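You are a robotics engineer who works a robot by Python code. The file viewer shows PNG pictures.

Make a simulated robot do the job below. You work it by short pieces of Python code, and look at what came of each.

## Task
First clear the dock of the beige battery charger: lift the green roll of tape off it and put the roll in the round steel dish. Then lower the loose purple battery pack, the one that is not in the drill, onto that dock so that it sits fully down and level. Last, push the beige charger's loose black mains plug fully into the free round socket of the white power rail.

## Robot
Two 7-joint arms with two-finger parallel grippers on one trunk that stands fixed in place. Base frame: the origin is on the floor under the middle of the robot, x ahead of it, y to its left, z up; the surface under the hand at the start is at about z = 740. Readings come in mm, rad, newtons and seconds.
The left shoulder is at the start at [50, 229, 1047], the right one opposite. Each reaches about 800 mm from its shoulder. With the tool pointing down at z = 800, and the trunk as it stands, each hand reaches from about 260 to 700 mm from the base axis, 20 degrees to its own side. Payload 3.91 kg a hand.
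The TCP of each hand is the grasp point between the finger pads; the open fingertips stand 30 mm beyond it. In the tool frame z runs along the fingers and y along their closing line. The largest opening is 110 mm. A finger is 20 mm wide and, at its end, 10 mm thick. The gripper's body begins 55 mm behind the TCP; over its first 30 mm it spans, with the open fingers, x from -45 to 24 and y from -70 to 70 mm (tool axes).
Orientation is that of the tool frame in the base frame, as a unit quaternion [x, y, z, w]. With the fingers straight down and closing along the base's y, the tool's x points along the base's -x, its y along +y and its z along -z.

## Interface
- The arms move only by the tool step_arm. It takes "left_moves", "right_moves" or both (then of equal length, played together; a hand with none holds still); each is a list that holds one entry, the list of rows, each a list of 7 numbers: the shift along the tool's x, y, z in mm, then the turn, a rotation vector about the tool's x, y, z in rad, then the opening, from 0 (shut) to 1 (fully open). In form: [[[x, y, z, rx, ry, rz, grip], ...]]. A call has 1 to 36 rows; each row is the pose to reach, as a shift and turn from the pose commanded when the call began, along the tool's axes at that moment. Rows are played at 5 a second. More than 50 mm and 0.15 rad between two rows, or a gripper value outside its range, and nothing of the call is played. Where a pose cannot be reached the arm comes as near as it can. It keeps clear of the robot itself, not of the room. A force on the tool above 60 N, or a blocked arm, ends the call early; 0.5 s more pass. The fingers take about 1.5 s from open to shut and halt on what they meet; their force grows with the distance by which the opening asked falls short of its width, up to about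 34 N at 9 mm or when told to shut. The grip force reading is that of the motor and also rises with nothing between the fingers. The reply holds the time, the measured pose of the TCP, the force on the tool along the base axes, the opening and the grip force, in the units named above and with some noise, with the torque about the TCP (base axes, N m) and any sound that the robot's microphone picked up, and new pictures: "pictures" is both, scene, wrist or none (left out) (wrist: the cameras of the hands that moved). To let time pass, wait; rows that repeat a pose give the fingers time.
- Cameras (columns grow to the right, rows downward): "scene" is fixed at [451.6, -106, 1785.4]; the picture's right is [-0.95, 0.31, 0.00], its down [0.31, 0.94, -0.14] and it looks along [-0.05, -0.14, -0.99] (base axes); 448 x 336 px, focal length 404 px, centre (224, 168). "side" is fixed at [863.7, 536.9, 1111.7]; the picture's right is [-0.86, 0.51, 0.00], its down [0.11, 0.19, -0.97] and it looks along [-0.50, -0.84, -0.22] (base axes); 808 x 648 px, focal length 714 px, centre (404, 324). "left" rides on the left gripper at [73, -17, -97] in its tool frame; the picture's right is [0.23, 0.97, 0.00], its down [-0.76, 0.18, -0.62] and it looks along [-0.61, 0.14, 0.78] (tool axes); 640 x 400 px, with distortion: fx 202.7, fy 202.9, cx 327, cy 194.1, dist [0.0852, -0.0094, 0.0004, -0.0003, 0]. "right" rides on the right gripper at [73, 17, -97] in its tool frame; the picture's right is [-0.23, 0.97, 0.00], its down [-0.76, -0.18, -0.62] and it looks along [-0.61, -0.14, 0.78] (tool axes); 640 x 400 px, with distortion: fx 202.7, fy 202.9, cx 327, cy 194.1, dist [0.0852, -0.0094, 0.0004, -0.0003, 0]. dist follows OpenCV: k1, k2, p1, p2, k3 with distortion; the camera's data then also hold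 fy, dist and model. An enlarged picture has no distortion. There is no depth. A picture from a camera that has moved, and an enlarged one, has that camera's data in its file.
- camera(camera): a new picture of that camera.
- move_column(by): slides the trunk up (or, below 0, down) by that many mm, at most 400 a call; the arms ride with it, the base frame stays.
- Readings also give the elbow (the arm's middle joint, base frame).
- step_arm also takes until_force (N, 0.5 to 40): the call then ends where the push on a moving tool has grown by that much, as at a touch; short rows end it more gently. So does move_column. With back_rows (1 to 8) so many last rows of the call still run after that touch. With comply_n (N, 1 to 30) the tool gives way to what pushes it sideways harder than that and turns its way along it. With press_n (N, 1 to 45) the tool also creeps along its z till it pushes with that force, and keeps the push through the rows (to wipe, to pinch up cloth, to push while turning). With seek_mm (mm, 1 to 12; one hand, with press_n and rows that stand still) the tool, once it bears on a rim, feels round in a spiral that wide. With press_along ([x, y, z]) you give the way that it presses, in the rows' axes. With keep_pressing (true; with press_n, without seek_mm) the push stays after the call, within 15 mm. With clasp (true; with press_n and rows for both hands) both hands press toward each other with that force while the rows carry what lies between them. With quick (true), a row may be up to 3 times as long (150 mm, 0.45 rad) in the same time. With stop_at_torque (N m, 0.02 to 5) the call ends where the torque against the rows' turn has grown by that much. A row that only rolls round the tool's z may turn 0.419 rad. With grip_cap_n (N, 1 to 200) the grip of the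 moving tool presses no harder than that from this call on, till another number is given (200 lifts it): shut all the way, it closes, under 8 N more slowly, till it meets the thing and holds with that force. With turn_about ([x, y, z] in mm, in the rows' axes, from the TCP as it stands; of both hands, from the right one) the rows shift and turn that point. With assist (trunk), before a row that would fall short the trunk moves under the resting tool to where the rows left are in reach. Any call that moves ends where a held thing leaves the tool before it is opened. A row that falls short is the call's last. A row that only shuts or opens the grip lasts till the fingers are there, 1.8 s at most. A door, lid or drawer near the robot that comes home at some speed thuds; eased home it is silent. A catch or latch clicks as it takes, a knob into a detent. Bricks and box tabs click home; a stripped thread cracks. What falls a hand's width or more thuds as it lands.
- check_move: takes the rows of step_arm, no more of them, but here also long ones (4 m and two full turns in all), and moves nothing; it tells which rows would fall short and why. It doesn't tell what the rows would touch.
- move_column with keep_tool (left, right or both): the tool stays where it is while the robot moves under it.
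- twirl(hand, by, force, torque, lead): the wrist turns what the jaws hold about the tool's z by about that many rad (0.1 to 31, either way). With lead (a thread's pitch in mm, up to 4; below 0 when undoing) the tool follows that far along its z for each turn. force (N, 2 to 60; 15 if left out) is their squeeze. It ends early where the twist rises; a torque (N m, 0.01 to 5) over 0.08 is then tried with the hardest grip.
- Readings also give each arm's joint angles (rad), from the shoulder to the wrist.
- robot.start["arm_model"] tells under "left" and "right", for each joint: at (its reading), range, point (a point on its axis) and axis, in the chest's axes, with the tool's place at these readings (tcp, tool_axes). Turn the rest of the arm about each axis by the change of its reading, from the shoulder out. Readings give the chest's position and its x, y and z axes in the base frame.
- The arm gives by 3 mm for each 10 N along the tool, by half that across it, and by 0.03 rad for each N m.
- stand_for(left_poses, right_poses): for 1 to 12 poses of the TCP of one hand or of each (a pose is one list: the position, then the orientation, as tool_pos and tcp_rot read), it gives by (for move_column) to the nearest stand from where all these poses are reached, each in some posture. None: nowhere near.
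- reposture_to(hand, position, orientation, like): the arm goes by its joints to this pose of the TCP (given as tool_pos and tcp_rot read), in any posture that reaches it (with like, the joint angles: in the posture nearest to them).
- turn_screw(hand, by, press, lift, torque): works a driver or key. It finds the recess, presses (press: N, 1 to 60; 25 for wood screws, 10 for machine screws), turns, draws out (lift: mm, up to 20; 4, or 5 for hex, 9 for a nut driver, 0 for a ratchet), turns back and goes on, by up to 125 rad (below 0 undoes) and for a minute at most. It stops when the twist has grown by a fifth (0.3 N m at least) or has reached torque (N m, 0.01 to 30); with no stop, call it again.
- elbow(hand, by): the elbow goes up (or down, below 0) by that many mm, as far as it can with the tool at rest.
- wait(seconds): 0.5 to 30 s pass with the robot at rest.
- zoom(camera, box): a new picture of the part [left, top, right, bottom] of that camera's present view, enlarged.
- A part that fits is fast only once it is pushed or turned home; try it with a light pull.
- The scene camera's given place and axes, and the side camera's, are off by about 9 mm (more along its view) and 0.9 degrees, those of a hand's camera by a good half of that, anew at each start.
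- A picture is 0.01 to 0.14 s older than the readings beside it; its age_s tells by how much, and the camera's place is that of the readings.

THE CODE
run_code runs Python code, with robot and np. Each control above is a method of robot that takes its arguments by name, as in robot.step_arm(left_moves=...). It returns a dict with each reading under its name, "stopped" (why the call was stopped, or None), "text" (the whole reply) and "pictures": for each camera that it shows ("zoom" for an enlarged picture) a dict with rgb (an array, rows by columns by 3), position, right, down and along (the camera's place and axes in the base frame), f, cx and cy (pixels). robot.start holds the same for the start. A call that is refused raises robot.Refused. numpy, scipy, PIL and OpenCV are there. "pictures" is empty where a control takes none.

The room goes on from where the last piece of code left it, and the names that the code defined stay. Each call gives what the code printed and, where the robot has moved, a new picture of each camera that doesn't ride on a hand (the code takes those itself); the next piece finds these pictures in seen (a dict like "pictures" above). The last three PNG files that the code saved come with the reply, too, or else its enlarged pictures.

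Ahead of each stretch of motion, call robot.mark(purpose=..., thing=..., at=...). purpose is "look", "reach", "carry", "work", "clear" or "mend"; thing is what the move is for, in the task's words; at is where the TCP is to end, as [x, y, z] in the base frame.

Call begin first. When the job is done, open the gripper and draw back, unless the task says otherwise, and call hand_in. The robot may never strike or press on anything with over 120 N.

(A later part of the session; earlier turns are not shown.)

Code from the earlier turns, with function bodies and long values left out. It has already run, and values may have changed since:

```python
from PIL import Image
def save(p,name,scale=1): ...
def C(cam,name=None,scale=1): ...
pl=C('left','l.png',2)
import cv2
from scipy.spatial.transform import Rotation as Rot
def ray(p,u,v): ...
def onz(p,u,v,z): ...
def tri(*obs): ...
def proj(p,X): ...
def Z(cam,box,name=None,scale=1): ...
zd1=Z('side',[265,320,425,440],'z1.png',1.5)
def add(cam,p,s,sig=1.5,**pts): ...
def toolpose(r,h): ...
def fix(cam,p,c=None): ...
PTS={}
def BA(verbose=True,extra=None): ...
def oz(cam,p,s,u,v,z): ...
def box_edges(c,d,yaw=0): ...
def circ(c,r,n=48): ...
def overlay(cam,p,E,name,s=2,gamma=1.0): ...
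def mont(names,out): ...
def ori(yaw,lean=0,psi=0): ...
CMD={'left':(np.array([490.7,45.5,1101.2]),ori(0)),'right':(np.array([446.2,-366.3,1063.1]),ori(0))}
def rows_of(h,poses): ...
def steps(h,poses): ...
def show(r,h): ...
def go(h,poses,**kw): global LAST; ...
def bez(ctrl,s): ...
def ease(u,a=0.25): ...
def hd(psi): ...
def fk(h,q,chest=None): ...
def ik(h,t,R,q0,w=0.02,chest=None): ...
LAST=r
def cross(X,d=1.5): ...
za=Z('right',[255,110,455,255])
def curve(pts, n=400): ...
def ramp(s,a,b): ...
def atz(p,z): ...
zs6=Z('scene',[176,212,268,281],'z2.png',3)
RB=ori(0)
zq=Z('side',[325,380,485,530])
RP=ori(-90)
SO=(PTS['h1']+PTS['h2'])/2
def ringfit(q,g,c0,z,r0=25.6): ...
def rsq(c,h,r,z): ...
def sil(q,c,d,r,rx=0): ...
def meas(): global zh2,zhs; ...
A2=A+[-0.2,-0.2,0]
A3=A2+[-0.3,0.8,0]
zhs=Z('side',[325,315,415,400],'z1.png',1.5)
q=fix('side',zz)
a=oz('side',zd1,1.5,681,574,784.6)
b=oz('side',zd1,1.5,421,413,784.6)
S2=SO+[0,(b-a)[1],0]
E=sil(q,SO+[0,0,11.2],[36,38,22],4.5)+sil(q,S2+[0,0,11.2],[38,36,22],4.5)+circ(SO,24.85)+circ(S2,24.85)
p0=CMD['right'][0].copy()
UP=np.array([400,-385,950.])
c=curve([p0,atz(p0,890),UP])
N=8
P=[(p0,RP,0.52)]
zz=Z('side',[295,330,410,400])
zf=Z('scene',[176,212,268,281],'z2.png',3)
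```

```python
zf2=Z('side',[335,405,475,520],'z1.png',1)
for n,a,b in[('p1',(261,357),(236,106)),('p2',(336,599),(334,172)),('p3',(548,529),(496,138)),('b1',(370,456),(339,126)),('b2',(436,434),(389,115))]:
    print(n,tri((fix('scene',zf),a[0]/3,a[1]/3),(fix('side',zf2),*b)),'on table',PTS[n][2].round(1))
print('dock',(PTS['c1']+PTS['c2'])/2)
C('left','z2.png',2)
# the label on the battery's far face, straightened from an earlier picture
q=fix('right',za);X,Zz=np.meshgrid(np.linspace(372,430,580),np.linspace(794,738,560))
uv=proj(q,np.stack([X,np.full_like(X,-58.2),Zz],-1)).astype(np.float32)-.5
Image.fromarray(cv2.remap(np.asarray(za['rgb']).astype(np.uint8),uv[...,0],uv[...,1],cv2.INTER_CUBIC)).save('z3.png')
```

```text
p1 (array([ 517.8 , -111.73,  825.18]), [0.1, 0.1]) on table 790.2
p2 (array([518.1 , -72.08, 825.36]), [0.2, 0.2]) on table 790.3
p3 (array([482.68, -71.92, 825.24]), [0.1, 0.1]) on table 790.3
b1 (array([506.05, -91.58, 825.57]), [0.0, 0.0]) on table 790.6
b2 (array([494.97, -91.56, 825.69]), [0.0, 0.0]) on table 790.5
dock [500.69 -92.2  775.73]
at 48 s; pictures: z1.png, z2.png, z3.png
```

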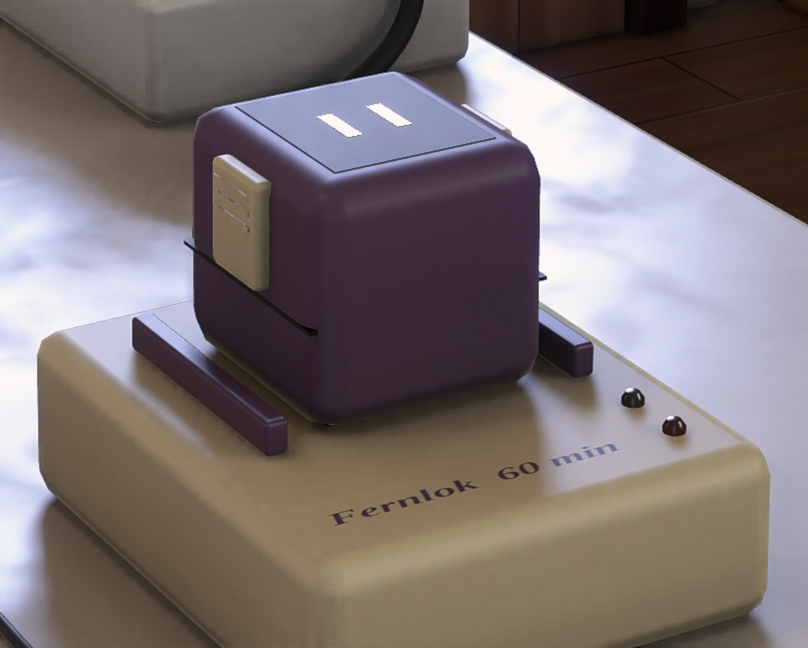

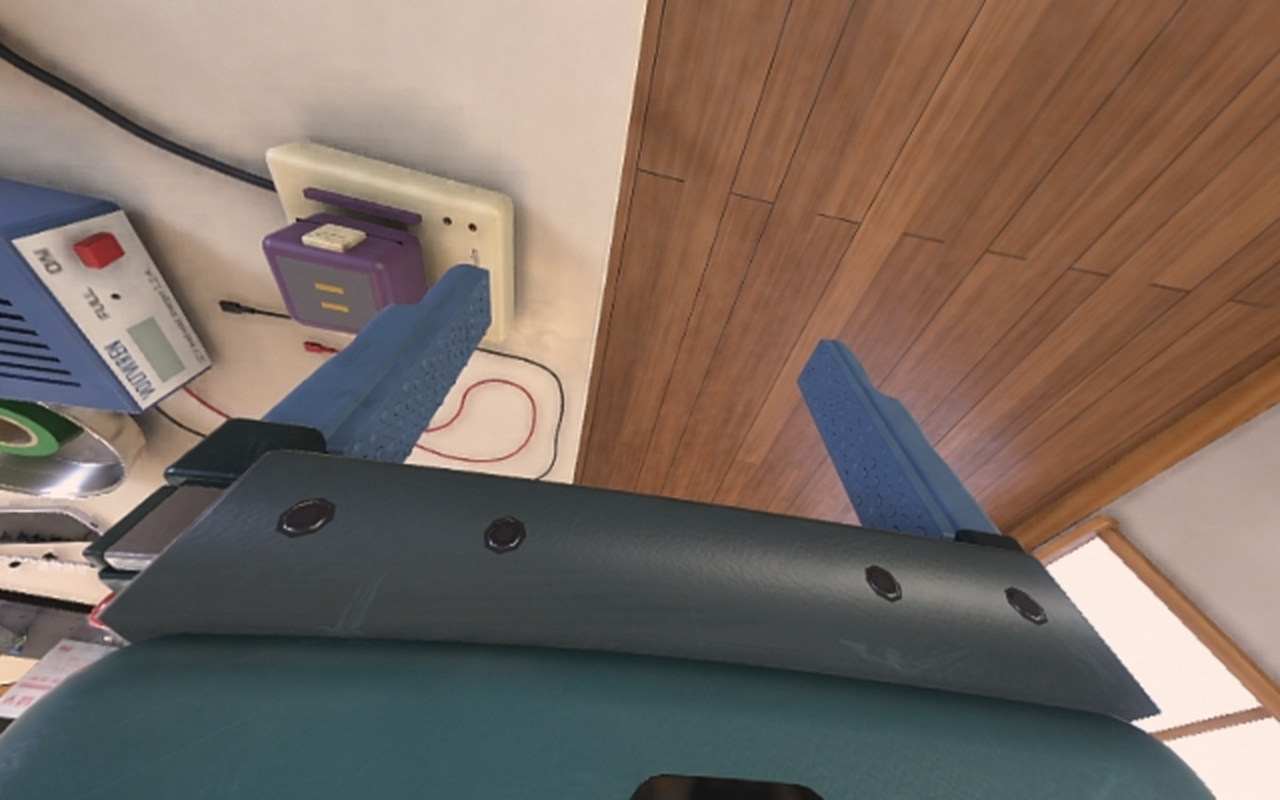

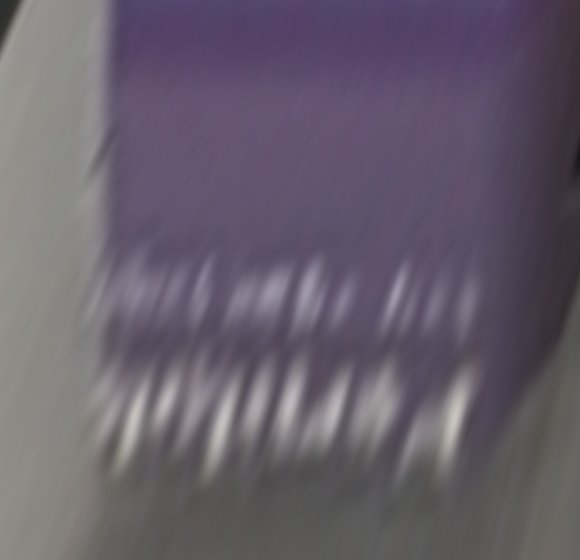

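```python
Z('left',[0,230,130,380],'z1.png',2)
Image.fromarray(np.asarray(pl['rgb']).astype(np.uint8)[170:350,0:180]).resize((1080,1080),Image.LANCZOS).save('z2.png')
q=fix('right',za);X,Zz=np.meshgrid(np.linspace(368,432,640),np.linspace(794,738,200))
uv=proj(q,np.stack([X,np.full_like(X,-58.6),Zz],-1)).astype(np.float32)-.5
im=cv2.remap(np.asarray(za['rgb']).astype(np.uint8),uv[...,0],uv[...,1],cv2.INTER_CUBIC)
crop=cv2.resize(np.asarray(za['rgb']).astype(np.uint8)[255:385,165:220],None,fx=12,fy=640/130,interpolation=cv2.INTER_CUBIC)
Image.fromarray(np.vstack([im,im[::-1,::-1],np.rot90(crop)])).save('z3.png')
```

```text
at 48 s; pictures: z1.png, z2.png, z3.png
```

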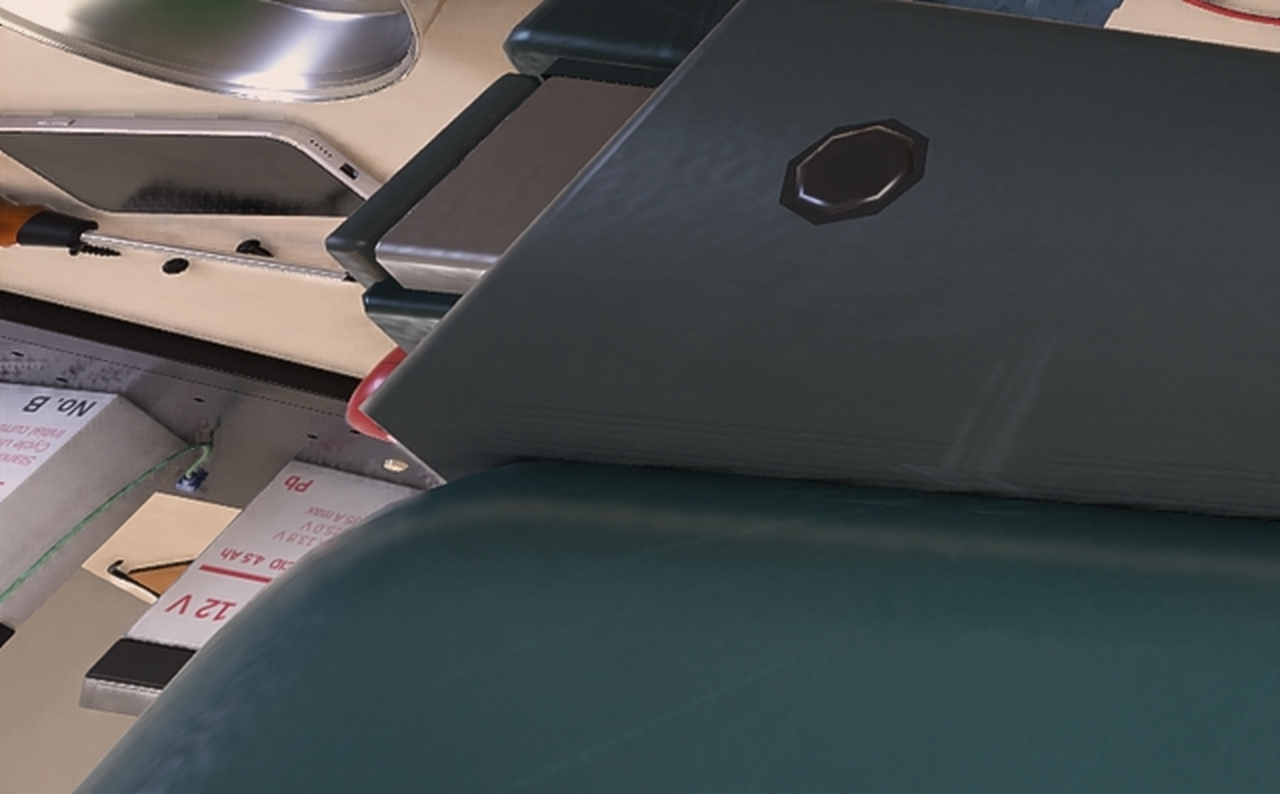

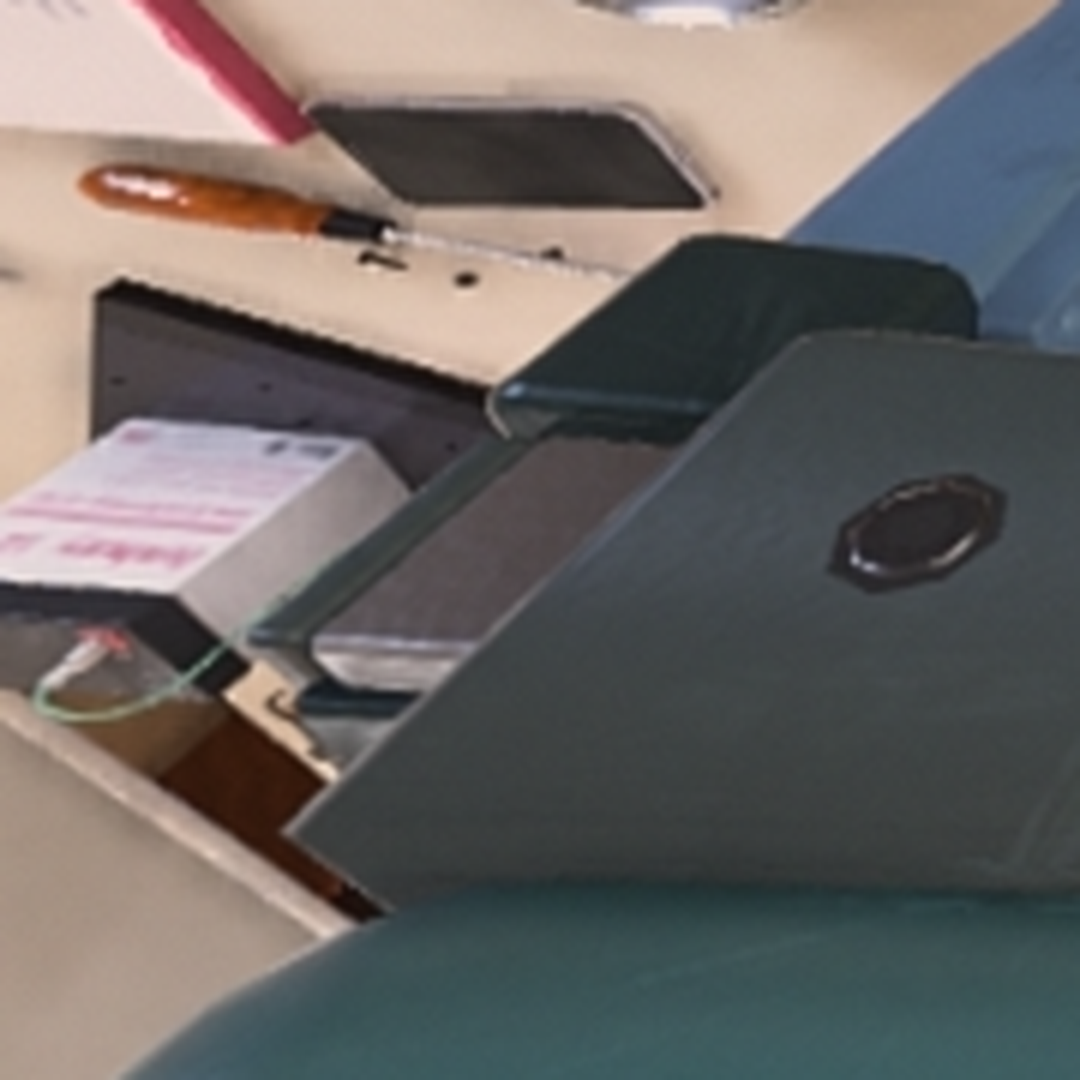

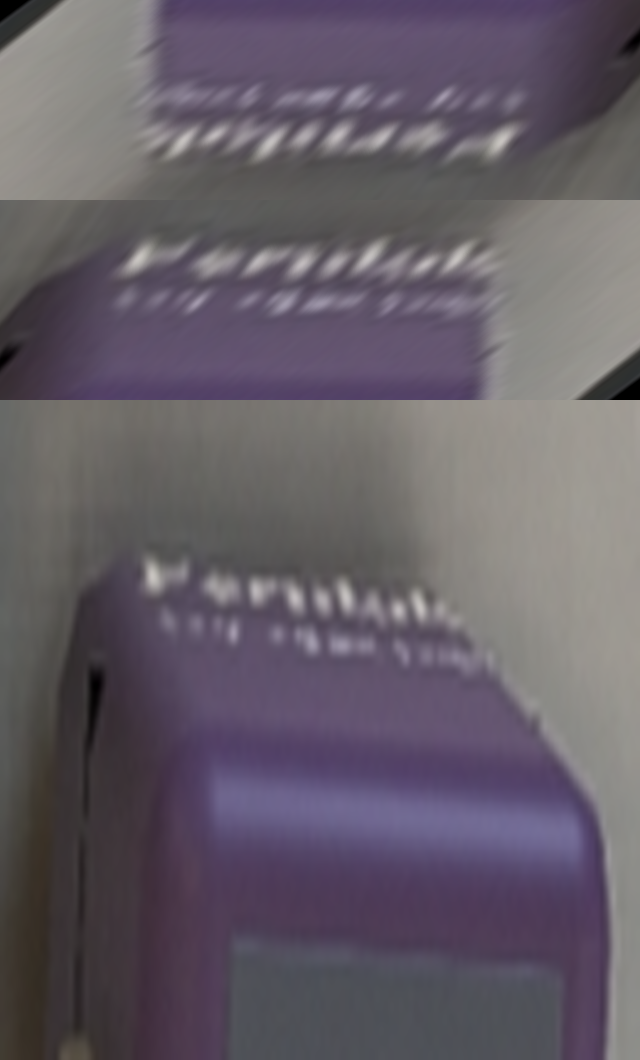

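```python
p0=CMD['left'][0].copy();p1=p0+[70,0,30]
N=6;P=[(p0+(p1-p0)*ease(i/N,.4),ori(0,30*ease(i/N,.4),-15),1.0) for i in range(1,N+1)]
print(steps('left',P))
ck=robot.check_move(left_moves=[rows_of('left',P)])['text'];print(ck)
if 'every row' in ck and steps('left',P)[1]<.15:
    robot.mark(purpose='look',thing='battery pack in the drill',at=[float(x) for x in p1])
    r=go('left',P)
    pl2=C('left','z1.png',2)
```

```text
(np.float64(20.449761117597536), 0.14059596752176545)
every row is in reach
t 50.1 stopped: None | pos [499.7  70.7 970.2] err [-0.3  0.7  0.2] roterr deg [-0.   -0.11  0.01]
  F [-0.2, 1.1, 0.2] M [0.03, 0.02, 0.01] gap 110.2 gf 0.0 q [1.923, 0.565, -1.709, 1.883, -1.738, 1.274, -1.77] elbow [308.6, 377.8, 1136.9] chest [-0.2, -0.1, 1048.3]
   {"left joints allow a turn about the tool's z of": [1.222, -4.887]}
at 50 s; pictures: scene, side, z1.png
```

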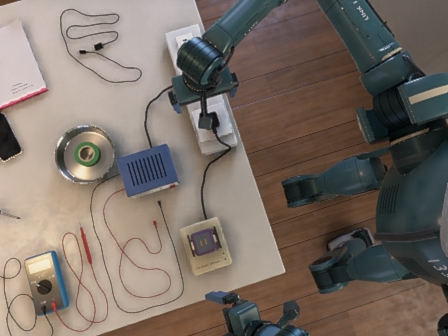

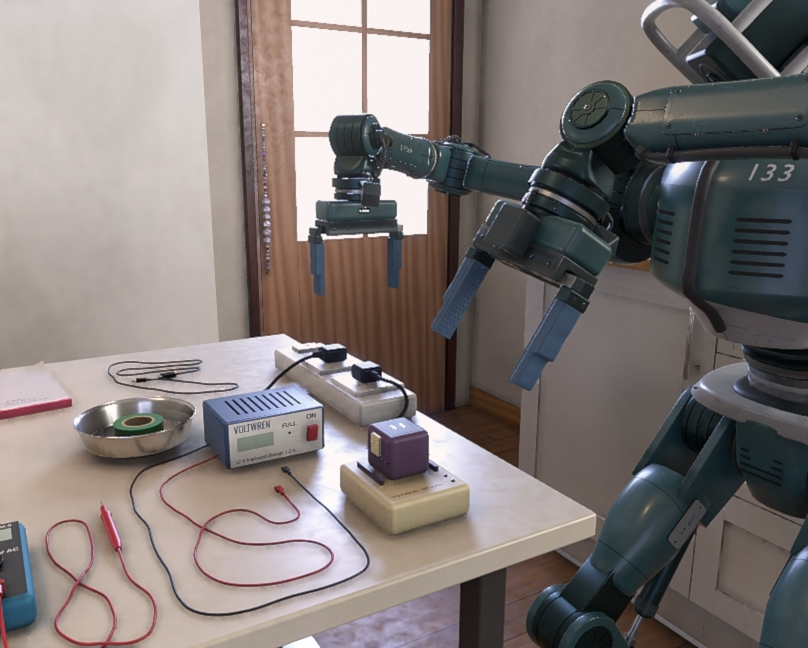

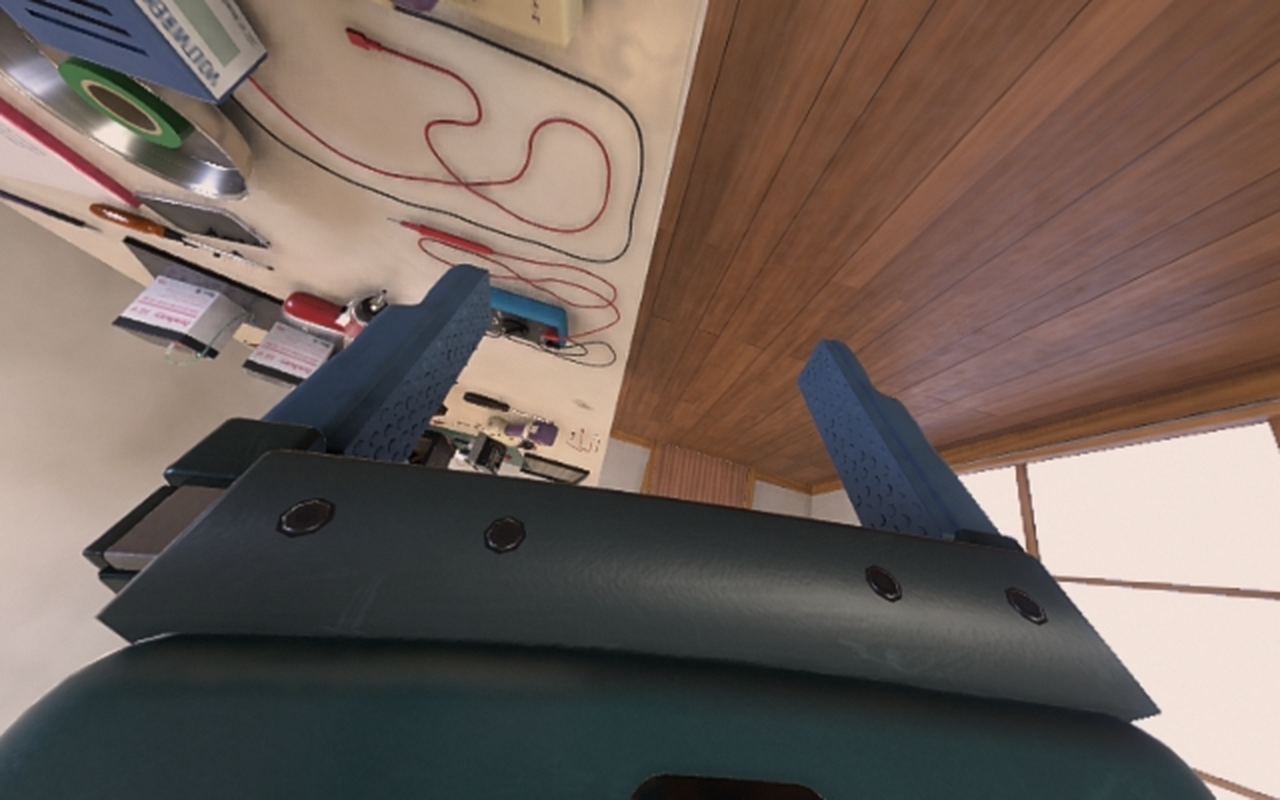

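```python
for i,b in enumerate(([215,180,315,245],[240,200,290,232])):
    p=Z('left',b);print(p['f'],p['rgb'].shape)
    Image.fromarray(np.asarray(p['rgb']).astype(np.uint8)[::-1,::-1]).resize((1600,992),Image.LANCZOS).save(f'z{i+1}.png')
print(onz(fix('left',pl2),272,216,765))
```

```text
1244.6 (397, 640, 3)
2522.6 (397, 640, 3)
[1485.69 -130.5   765.  ]
at 50 s; pictures: z1.png, z2.png
```

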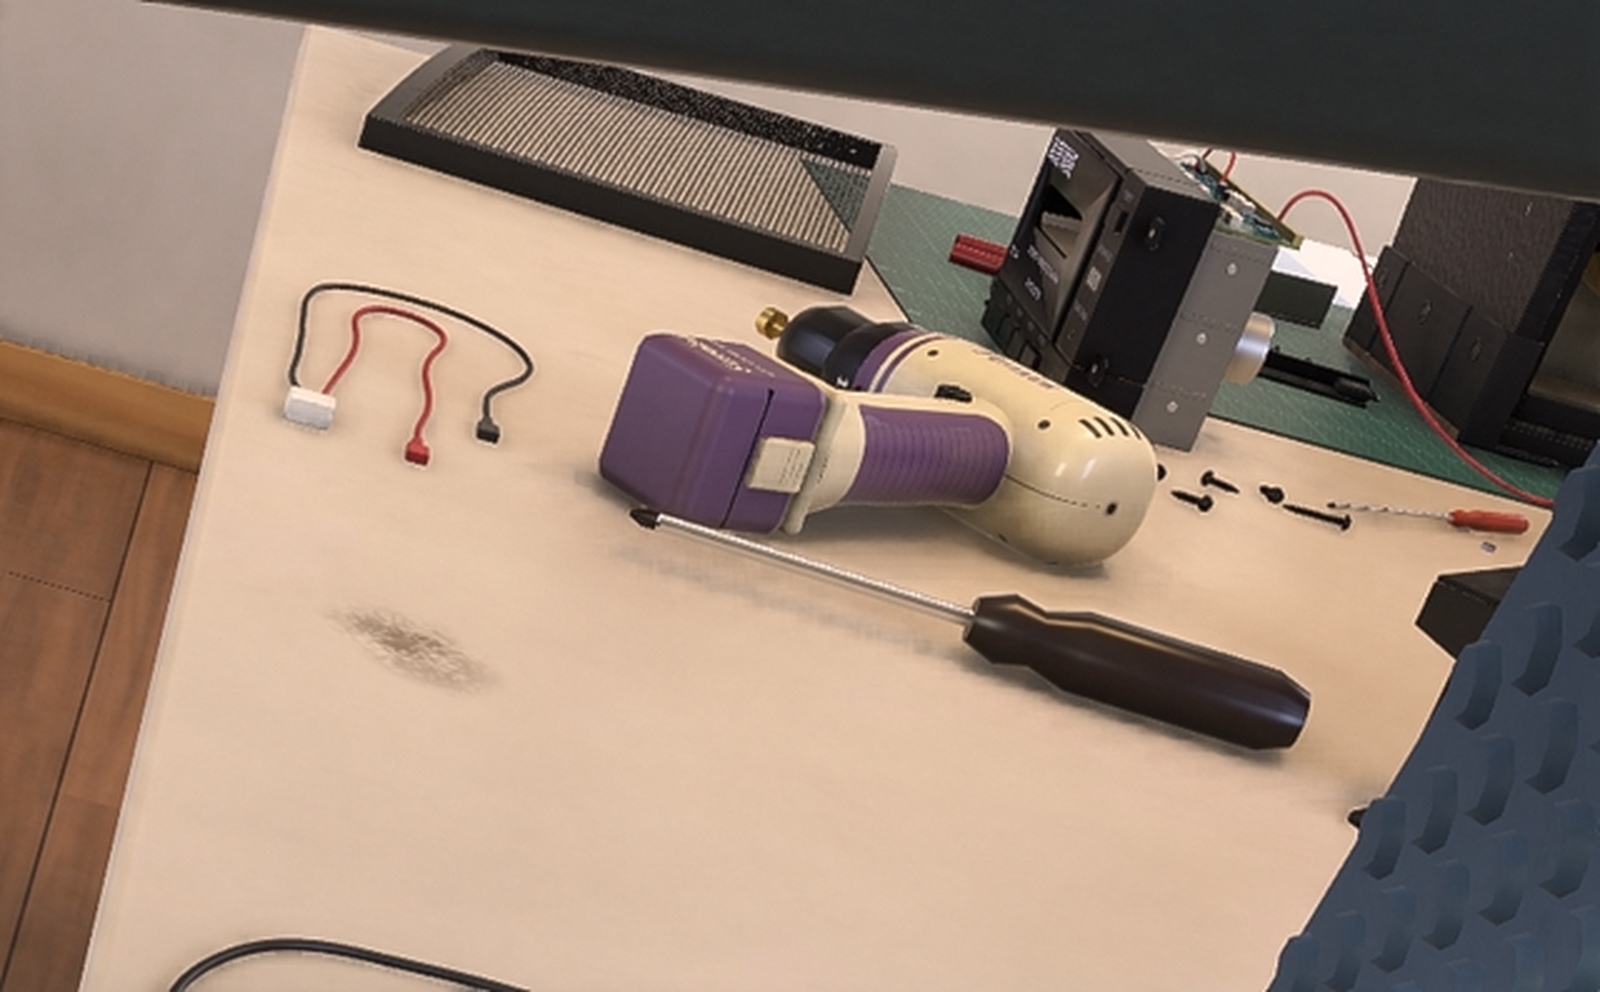

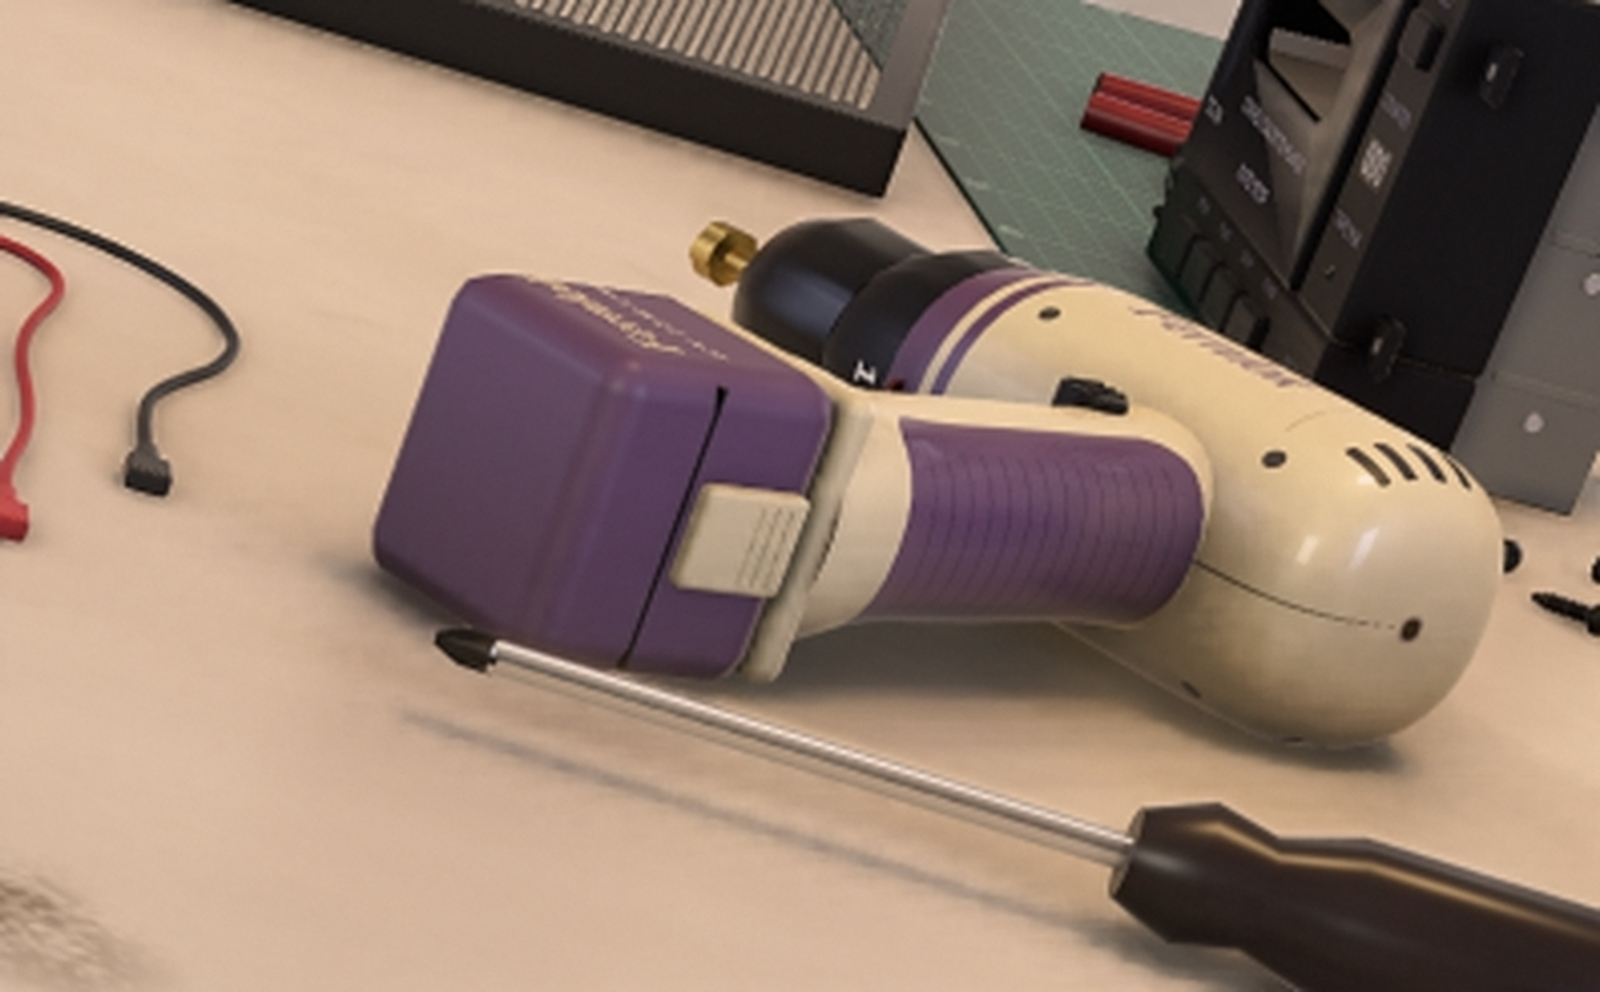

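```python
zq_now=Z('side',[325,380,485,530])
a=np.asarray(zq['rgb']).astype(np.float32).mean(2);b=np.asarray(zq_now['rgb']).astype(np.float32).mean(2)
def shift(x0,y0,x1,y1):
    x0,y0,x1,y1=[int(v/1.5) for v in(x0,y0,x1,y1)]
    W=np.eye(2,3,dtype=np.float32)
    cc,W=cv2.findTransformECC(a[y0:y1,x0:x1],b[y0:y1,x0:x1],W,cv2.MOTION_TRANSLATION,(3,200,1e-6));return round(cc,3),W[:,2]
print('button',shift(375,325,470,520),'lamps',shift(840,595,945,675),'rail',shift(285,515,480,690),'mm/px',790/zq['f'])
Image.fromarray(np.hstack([zq['rgb'],zq_now['rgb']]).astype(np.uint8)).save('z1.png')
print('rails',[oz('scene',zs6,3,*q,782) for q in[(184,331),(281,653),(544,212),(644,533)]])
print('buttons',[oz('scene',zf,3,*q,821) for q in[(216,452),(247,545),(564,338),(594,432)]])
print('body',[oz('scene',zf,3,*q,818) for q in[(225,395),(285,585),(531,300),(590,490),(350,272),(455,612)]])
```

```text
button (0.868, array([ 0.15, -0.29], dtype=float32)) lamps (0.995, array([-0.05, -0.08], dtype=float32)) rail (0.996, array([ 0.08, -0.17], dtype=float32)) mm/px 0.2562522300431412
rails [array([ 531.91, -119.89,  782.  ]), array([532.36, -64.7 , 782.  ]), array([ 468.8 , -119.92,  782.  ]), array([469.22, -64.55, 782.  ])]
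buttons [array([529.48, -99.71, 821.  ]), array([529.16, -84.25, 821.  ]), array([471.09, -99.52, 821.  ]), array([471.1 , -83.92, 821.  ])]
body [array([ 525.67, -107.82,  818.  ]), array([525.52, -76.3 , 818.  ]), array([ 474.36, -106.88,  818.  ]), array([474.6 , -75.33, 818.  ]), array([ 500.69, -120.18,  818.  ]), array([500.99, -63.82, 818.  ])]
at 50 s; pictures: z1.png
```

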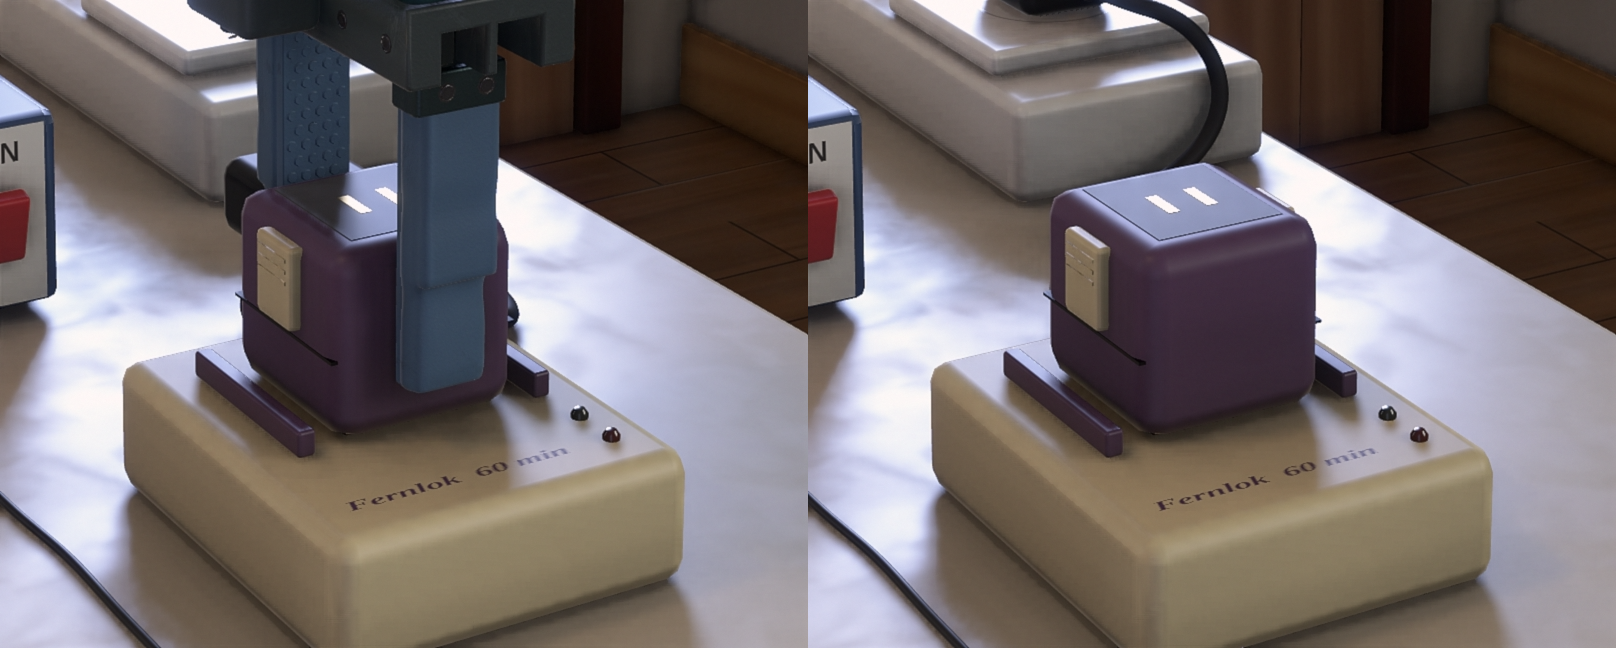

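```python
B1=np.array([500.6,-91.1,833.5])
p0=CMD['left'][0].copy()
c=curve([p0,[500,-60,935],atz(B1,890),B1])
N=12;P=[]
for i in range(1,N+1):
    s=ease(i/N,0.38);P.append((c(s),ori(0,30*(1-ramp(i/N,0,.68)),-15),1-0.3*ramp(s,.1,.8)))
print(steps('left',P),np.array([p[0] for p in P[-6:]]).round())
ck=robot.check_move(left_moves=[rows_of('left',P)])['text'];print(ck)
if 'every row' in ck and steps('left',P)[1]<.15:
    robot.mark(purpose='mend',thing='loose purple battery pack',at=[float(x) for x in B1])
    r=go('left',P+[(B1,RB,0.0)],grip_cap_n=200)
    zt0=Z('side',[325,380,485,530],'z1.png',1.5)
```

```text
(np.float64(32.18140723071), 0.09474799226599397) [[500. -72. 917.]
 [500. -85. 890.]
 [501. -90. 865.]
 [501. -91. 848.]
 [501. -91. 837.]
 [501. -91. 834.]]
every row is in reach
t 53.9 stopped: None | pos [500.9 -90.8 833.3] err [ 0.3  0.3 -0.2] roterr deg [-0.23  0.    0.34]
  F [-0.1, -0.4, -0.1] M [0.01, 0.03, 0.01] gap 55.0 gf 33.9 q [1.618, -0.127, -1.749, 1.012, -1.435, 1.436, -2.012] elbow [355.2, 170.1, 1055.8] chest [-0.2, -0.1, 1048.3]
   {"left joints allow a turn about the tool's z of": [0.873, -5.061]}
at 54 s; pictures: scene, side, z1.png
```

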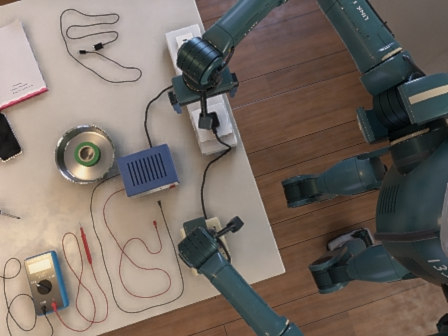

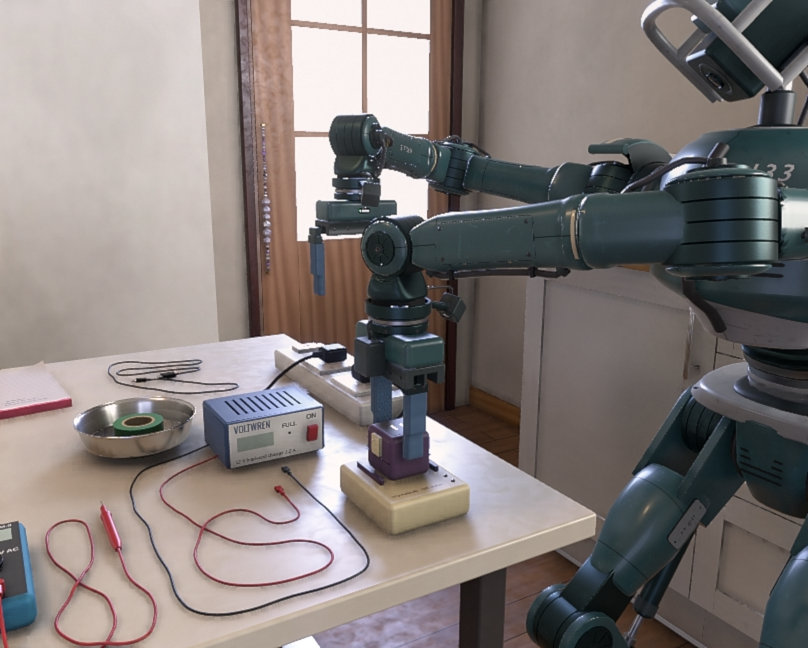

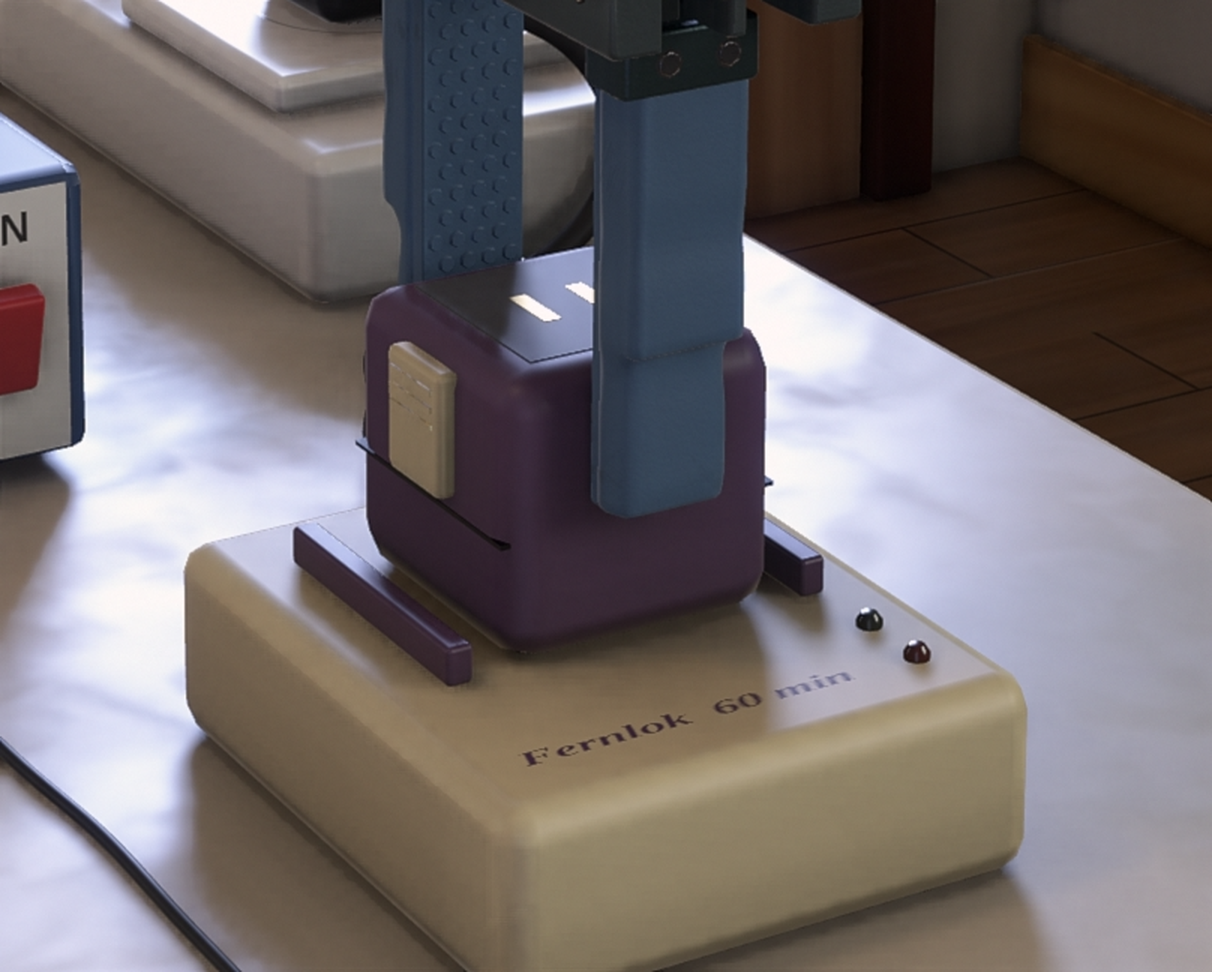

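```python
robot.mark(purpose='work',thing='loose purple battery pack',at=[float(x) for x in B1])
r=go('left',[(B1+[0,0,dz],RB,0.0) for dz in(-4,-8,-10.5,-10.5)])
zt1=Z('side',[325,380,485,530])
if 'heard' not in r:
    r=go('left',[(B1+d,RB,0.0) for d in([0,0,-4],[0,0.5,0],[0,2.8,0],[0,2.8,0])])
zt2=Z('side',[325,380,485,530],'z1.png',1.5)
a=np.asarray(zt0['rgb']).astype(np.float32).mean(2)
for z in(zt1,zt2):
    b=np.asarray(z['rgb']).astype(np.float32).mean(2);print('button',shift(375,325,470,520),'lamps',shift(840,595,945,675))
```

```text
t 54.8 stopped: None | pos [500.9 -90.8 833.2] err [ 0.3  0.3 10.2] roterr deg [-0.23 -0.11  0.34]
  F [-1.6, 1.7, 19.9] M [0.13, 0.19, -0.01] gap 55.0 gf 33.4 q [1.614, -0.131, -1.749, 1.004, -1.435, 1.436, -2.016] elbow [355.6, 168.2, 1056.7] chest [-2.0, -0.3, 1047.9]
   {"left joints allow a turn about the tool's z of": [0.873, -5.061]}
t 55.8 stopped: None | pos [501.  -88.6 831.7] err [ 0.4 -0.3 -1.8] roterr deg [-0.23  0.    0.34]
  F [-0.8, -0.1, 0.0] M [-0.03, -0.02, 0.0] gap 55.0 gf 33.1 q [1.648, -0.12, -1.784, 1.028, -1.391, 1.417, -2.012] elbow [353.9, 172.4, 1064.4] chest [-0.2, 0.4, 1043.1]
   {"left joints allow a turn about the tool's z of": [0.873, -5.061]}
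button (0.995, array([-0.01,  0.25], dtype=float32)) lamps (1.0, array([-0.04,  0.06], dtype=float32))
button (0.995, array([6.77, 3.12], dtype=float32)) lamps (0.999, array([-0.07, -0.02], dtype=float32))
at 56 s; pictures: scene, side, z1.png
```

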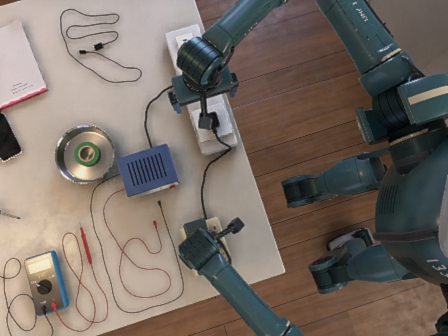

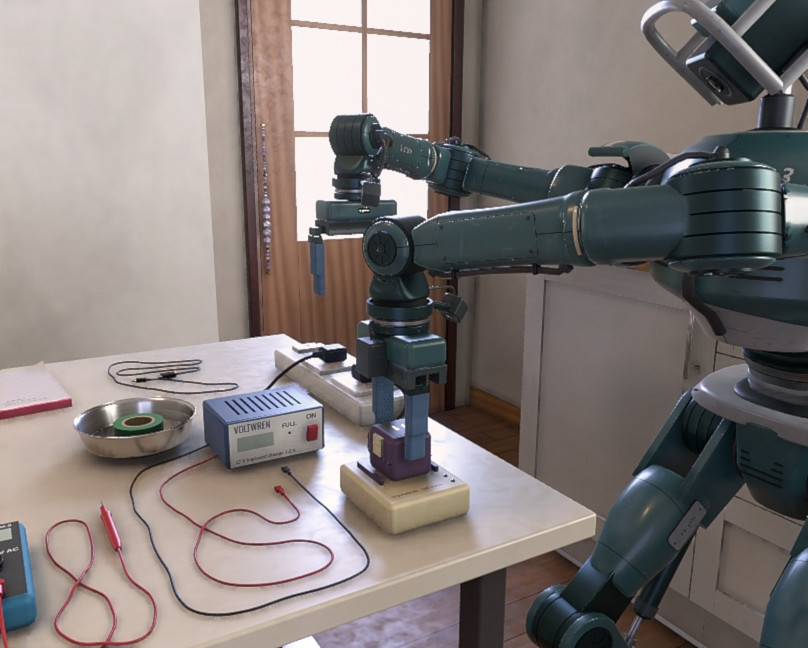

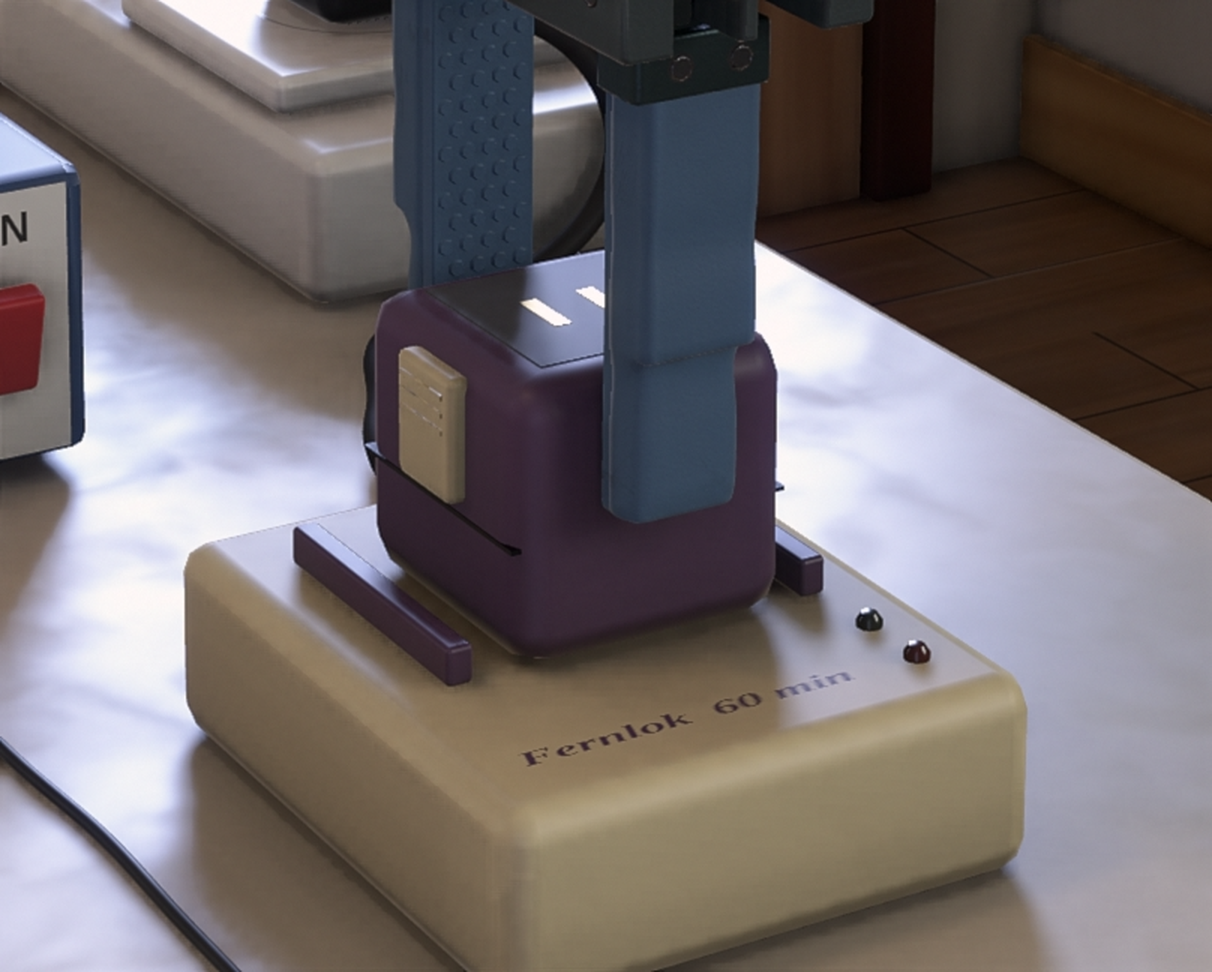

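```python
tr,Rr=toolpose(LAST,'right');print(tr,CMD['right'][0],np.degrees(Rot.from_matrix(Rr@RP.T).as_rotvec()))
# plan the hand-over first, by computing only
Rx=lambda a:Rot.from_euler('x',a,degrees=True).as_matrix()
HO=np.array([470,-70,960.])
def follow(h,poses,q):
    for t,R in poses:
        q,e=ik(h,t,R,q,chest=[0,0,1045])
    print(h,q,round(e,3),fk(h,q,[0,0,1045])[2][3].round());return q
ql=np.array(LAST['left_joint angles']);qr=np.array(LAST['right_joint angles'])
ss=np.linspace(0,1,12)
follow('left',[(B1*(1-s)+(HO+[0,33,0])*s,Rx(-90*s)@RB) for s in ss],ql)
for yaw in(-180,0):
    q=follow('right',[(UP*(1-s)+(HO-[0,33,0])*s,Rx(90*s)@ori(-90+(yaw+90)*s)) for s in ss],qr)
    q=follow('right',[((HO-[0,33,0])*(1-s)+B1*s,Rx(90*(1-s))@ori(yaw)) for s in ss],q)
print((Rx(-90)@RB)[:,2],(Rx(90)@ori(-180))[:,2])
```

```text
[ 400.  -384.7  949.7] [ 400. -385.  950.] [ 0.24 -0.08 -0.08]
left [ 0.93  0.54 -0.96  1.69 -0.86  0.71 -2.72] 0.0 [277. 373. 890.]
right [ 1.46  0.98 -1.69  1.7   0.09  0.86 -0.27] 0.0 [ 239. -475. 1022.]
right [ 2.14  0.12 -2.54  1.51 -0.75  0.9   0.79] 0.0 [ 319. -255. 1198.]
right [ 0.91  0.89 -0.94  1.7  -0.49  0.92 -2.97] 0.0 [ 222. -459.  927.]
right [ 1.6   0.44 -1.67  1.51 -1.54  1.48 -2.07] 0.0 [ 339. -343. 1050.]
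[ 0. -1. -0.] [ 0.  1. -0.]
at 56 s; pictures: none, as the robot has not moved
```

```python
GQ=np.array([392.3,-371.6,818.8])
c=curve([UP,atz(GQ,880),GQ]);N=8;P=[]
for i in range(1,N+1):
    s=ease(i/N,0.42);P.append((c(s),RP,1-0.48*min(1,i/5)))
robot.mark(purpose='mend',thing='black mains plug',at=[float(x) for x in GQ])
r=go('right',P+[(GQ,RP,0.0)])
assert 33<r['right_finger_gap']<38
robot.mark(purpose='mend',thing='black mains plug',at=[float(GQ[0]),float(GQ[1]),831.0])
r=go('right',[(GQ+[0,0,dz],RP,0.0) for dz in(3,6,9,11.5,13.5,13.5)])
Z('side',[325,315,415,400],'z1.png',1.5);Z('right',[255,75,405,195],'z2.png',2);
```

```text
t 58.5 stopped: None | pos [ 391.9 -370.5  818.5] err [-0.4  1.1 -0.3] roterr deg [ 0.16  0.   -0.08]
  F [1.0, 0.0, -0.3] M [0.02, -0.03, 0.01] gap 34.7 gf 34.0 q [1.854, 1.33, -2.018, 1.962, -1.573, 1.384, -0.951] elbow [142.3, -523.9, 1063.9] chest [0.9, 0.8, 1046.8]
   {"right joints allow a turn about the tool's z of": [3.84, -1.92]}
t 60.1 stopped: None | pos [ 393.  -371.5  827.6] err [ 0.7  0.1 -4.7] roterr deg [ 0.24  0.08 -0.  ]
  F [1.3, 0.4, -6.0] M [0.01, -0.07, -0.02] gap 34.7 gf 33.9 q [1.868, 1.335, -2.0, 1.967, -1.559, 1.414, -0.953] elbow [140.5, -523.1, 1063.5] chest [1.1, 0.6, 1047.0]
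   {"right joints allow a turn about the tool's z of": [3.84, -1.92]}
at 60 s; pictures: scene, side, z1.png, z2.png
```

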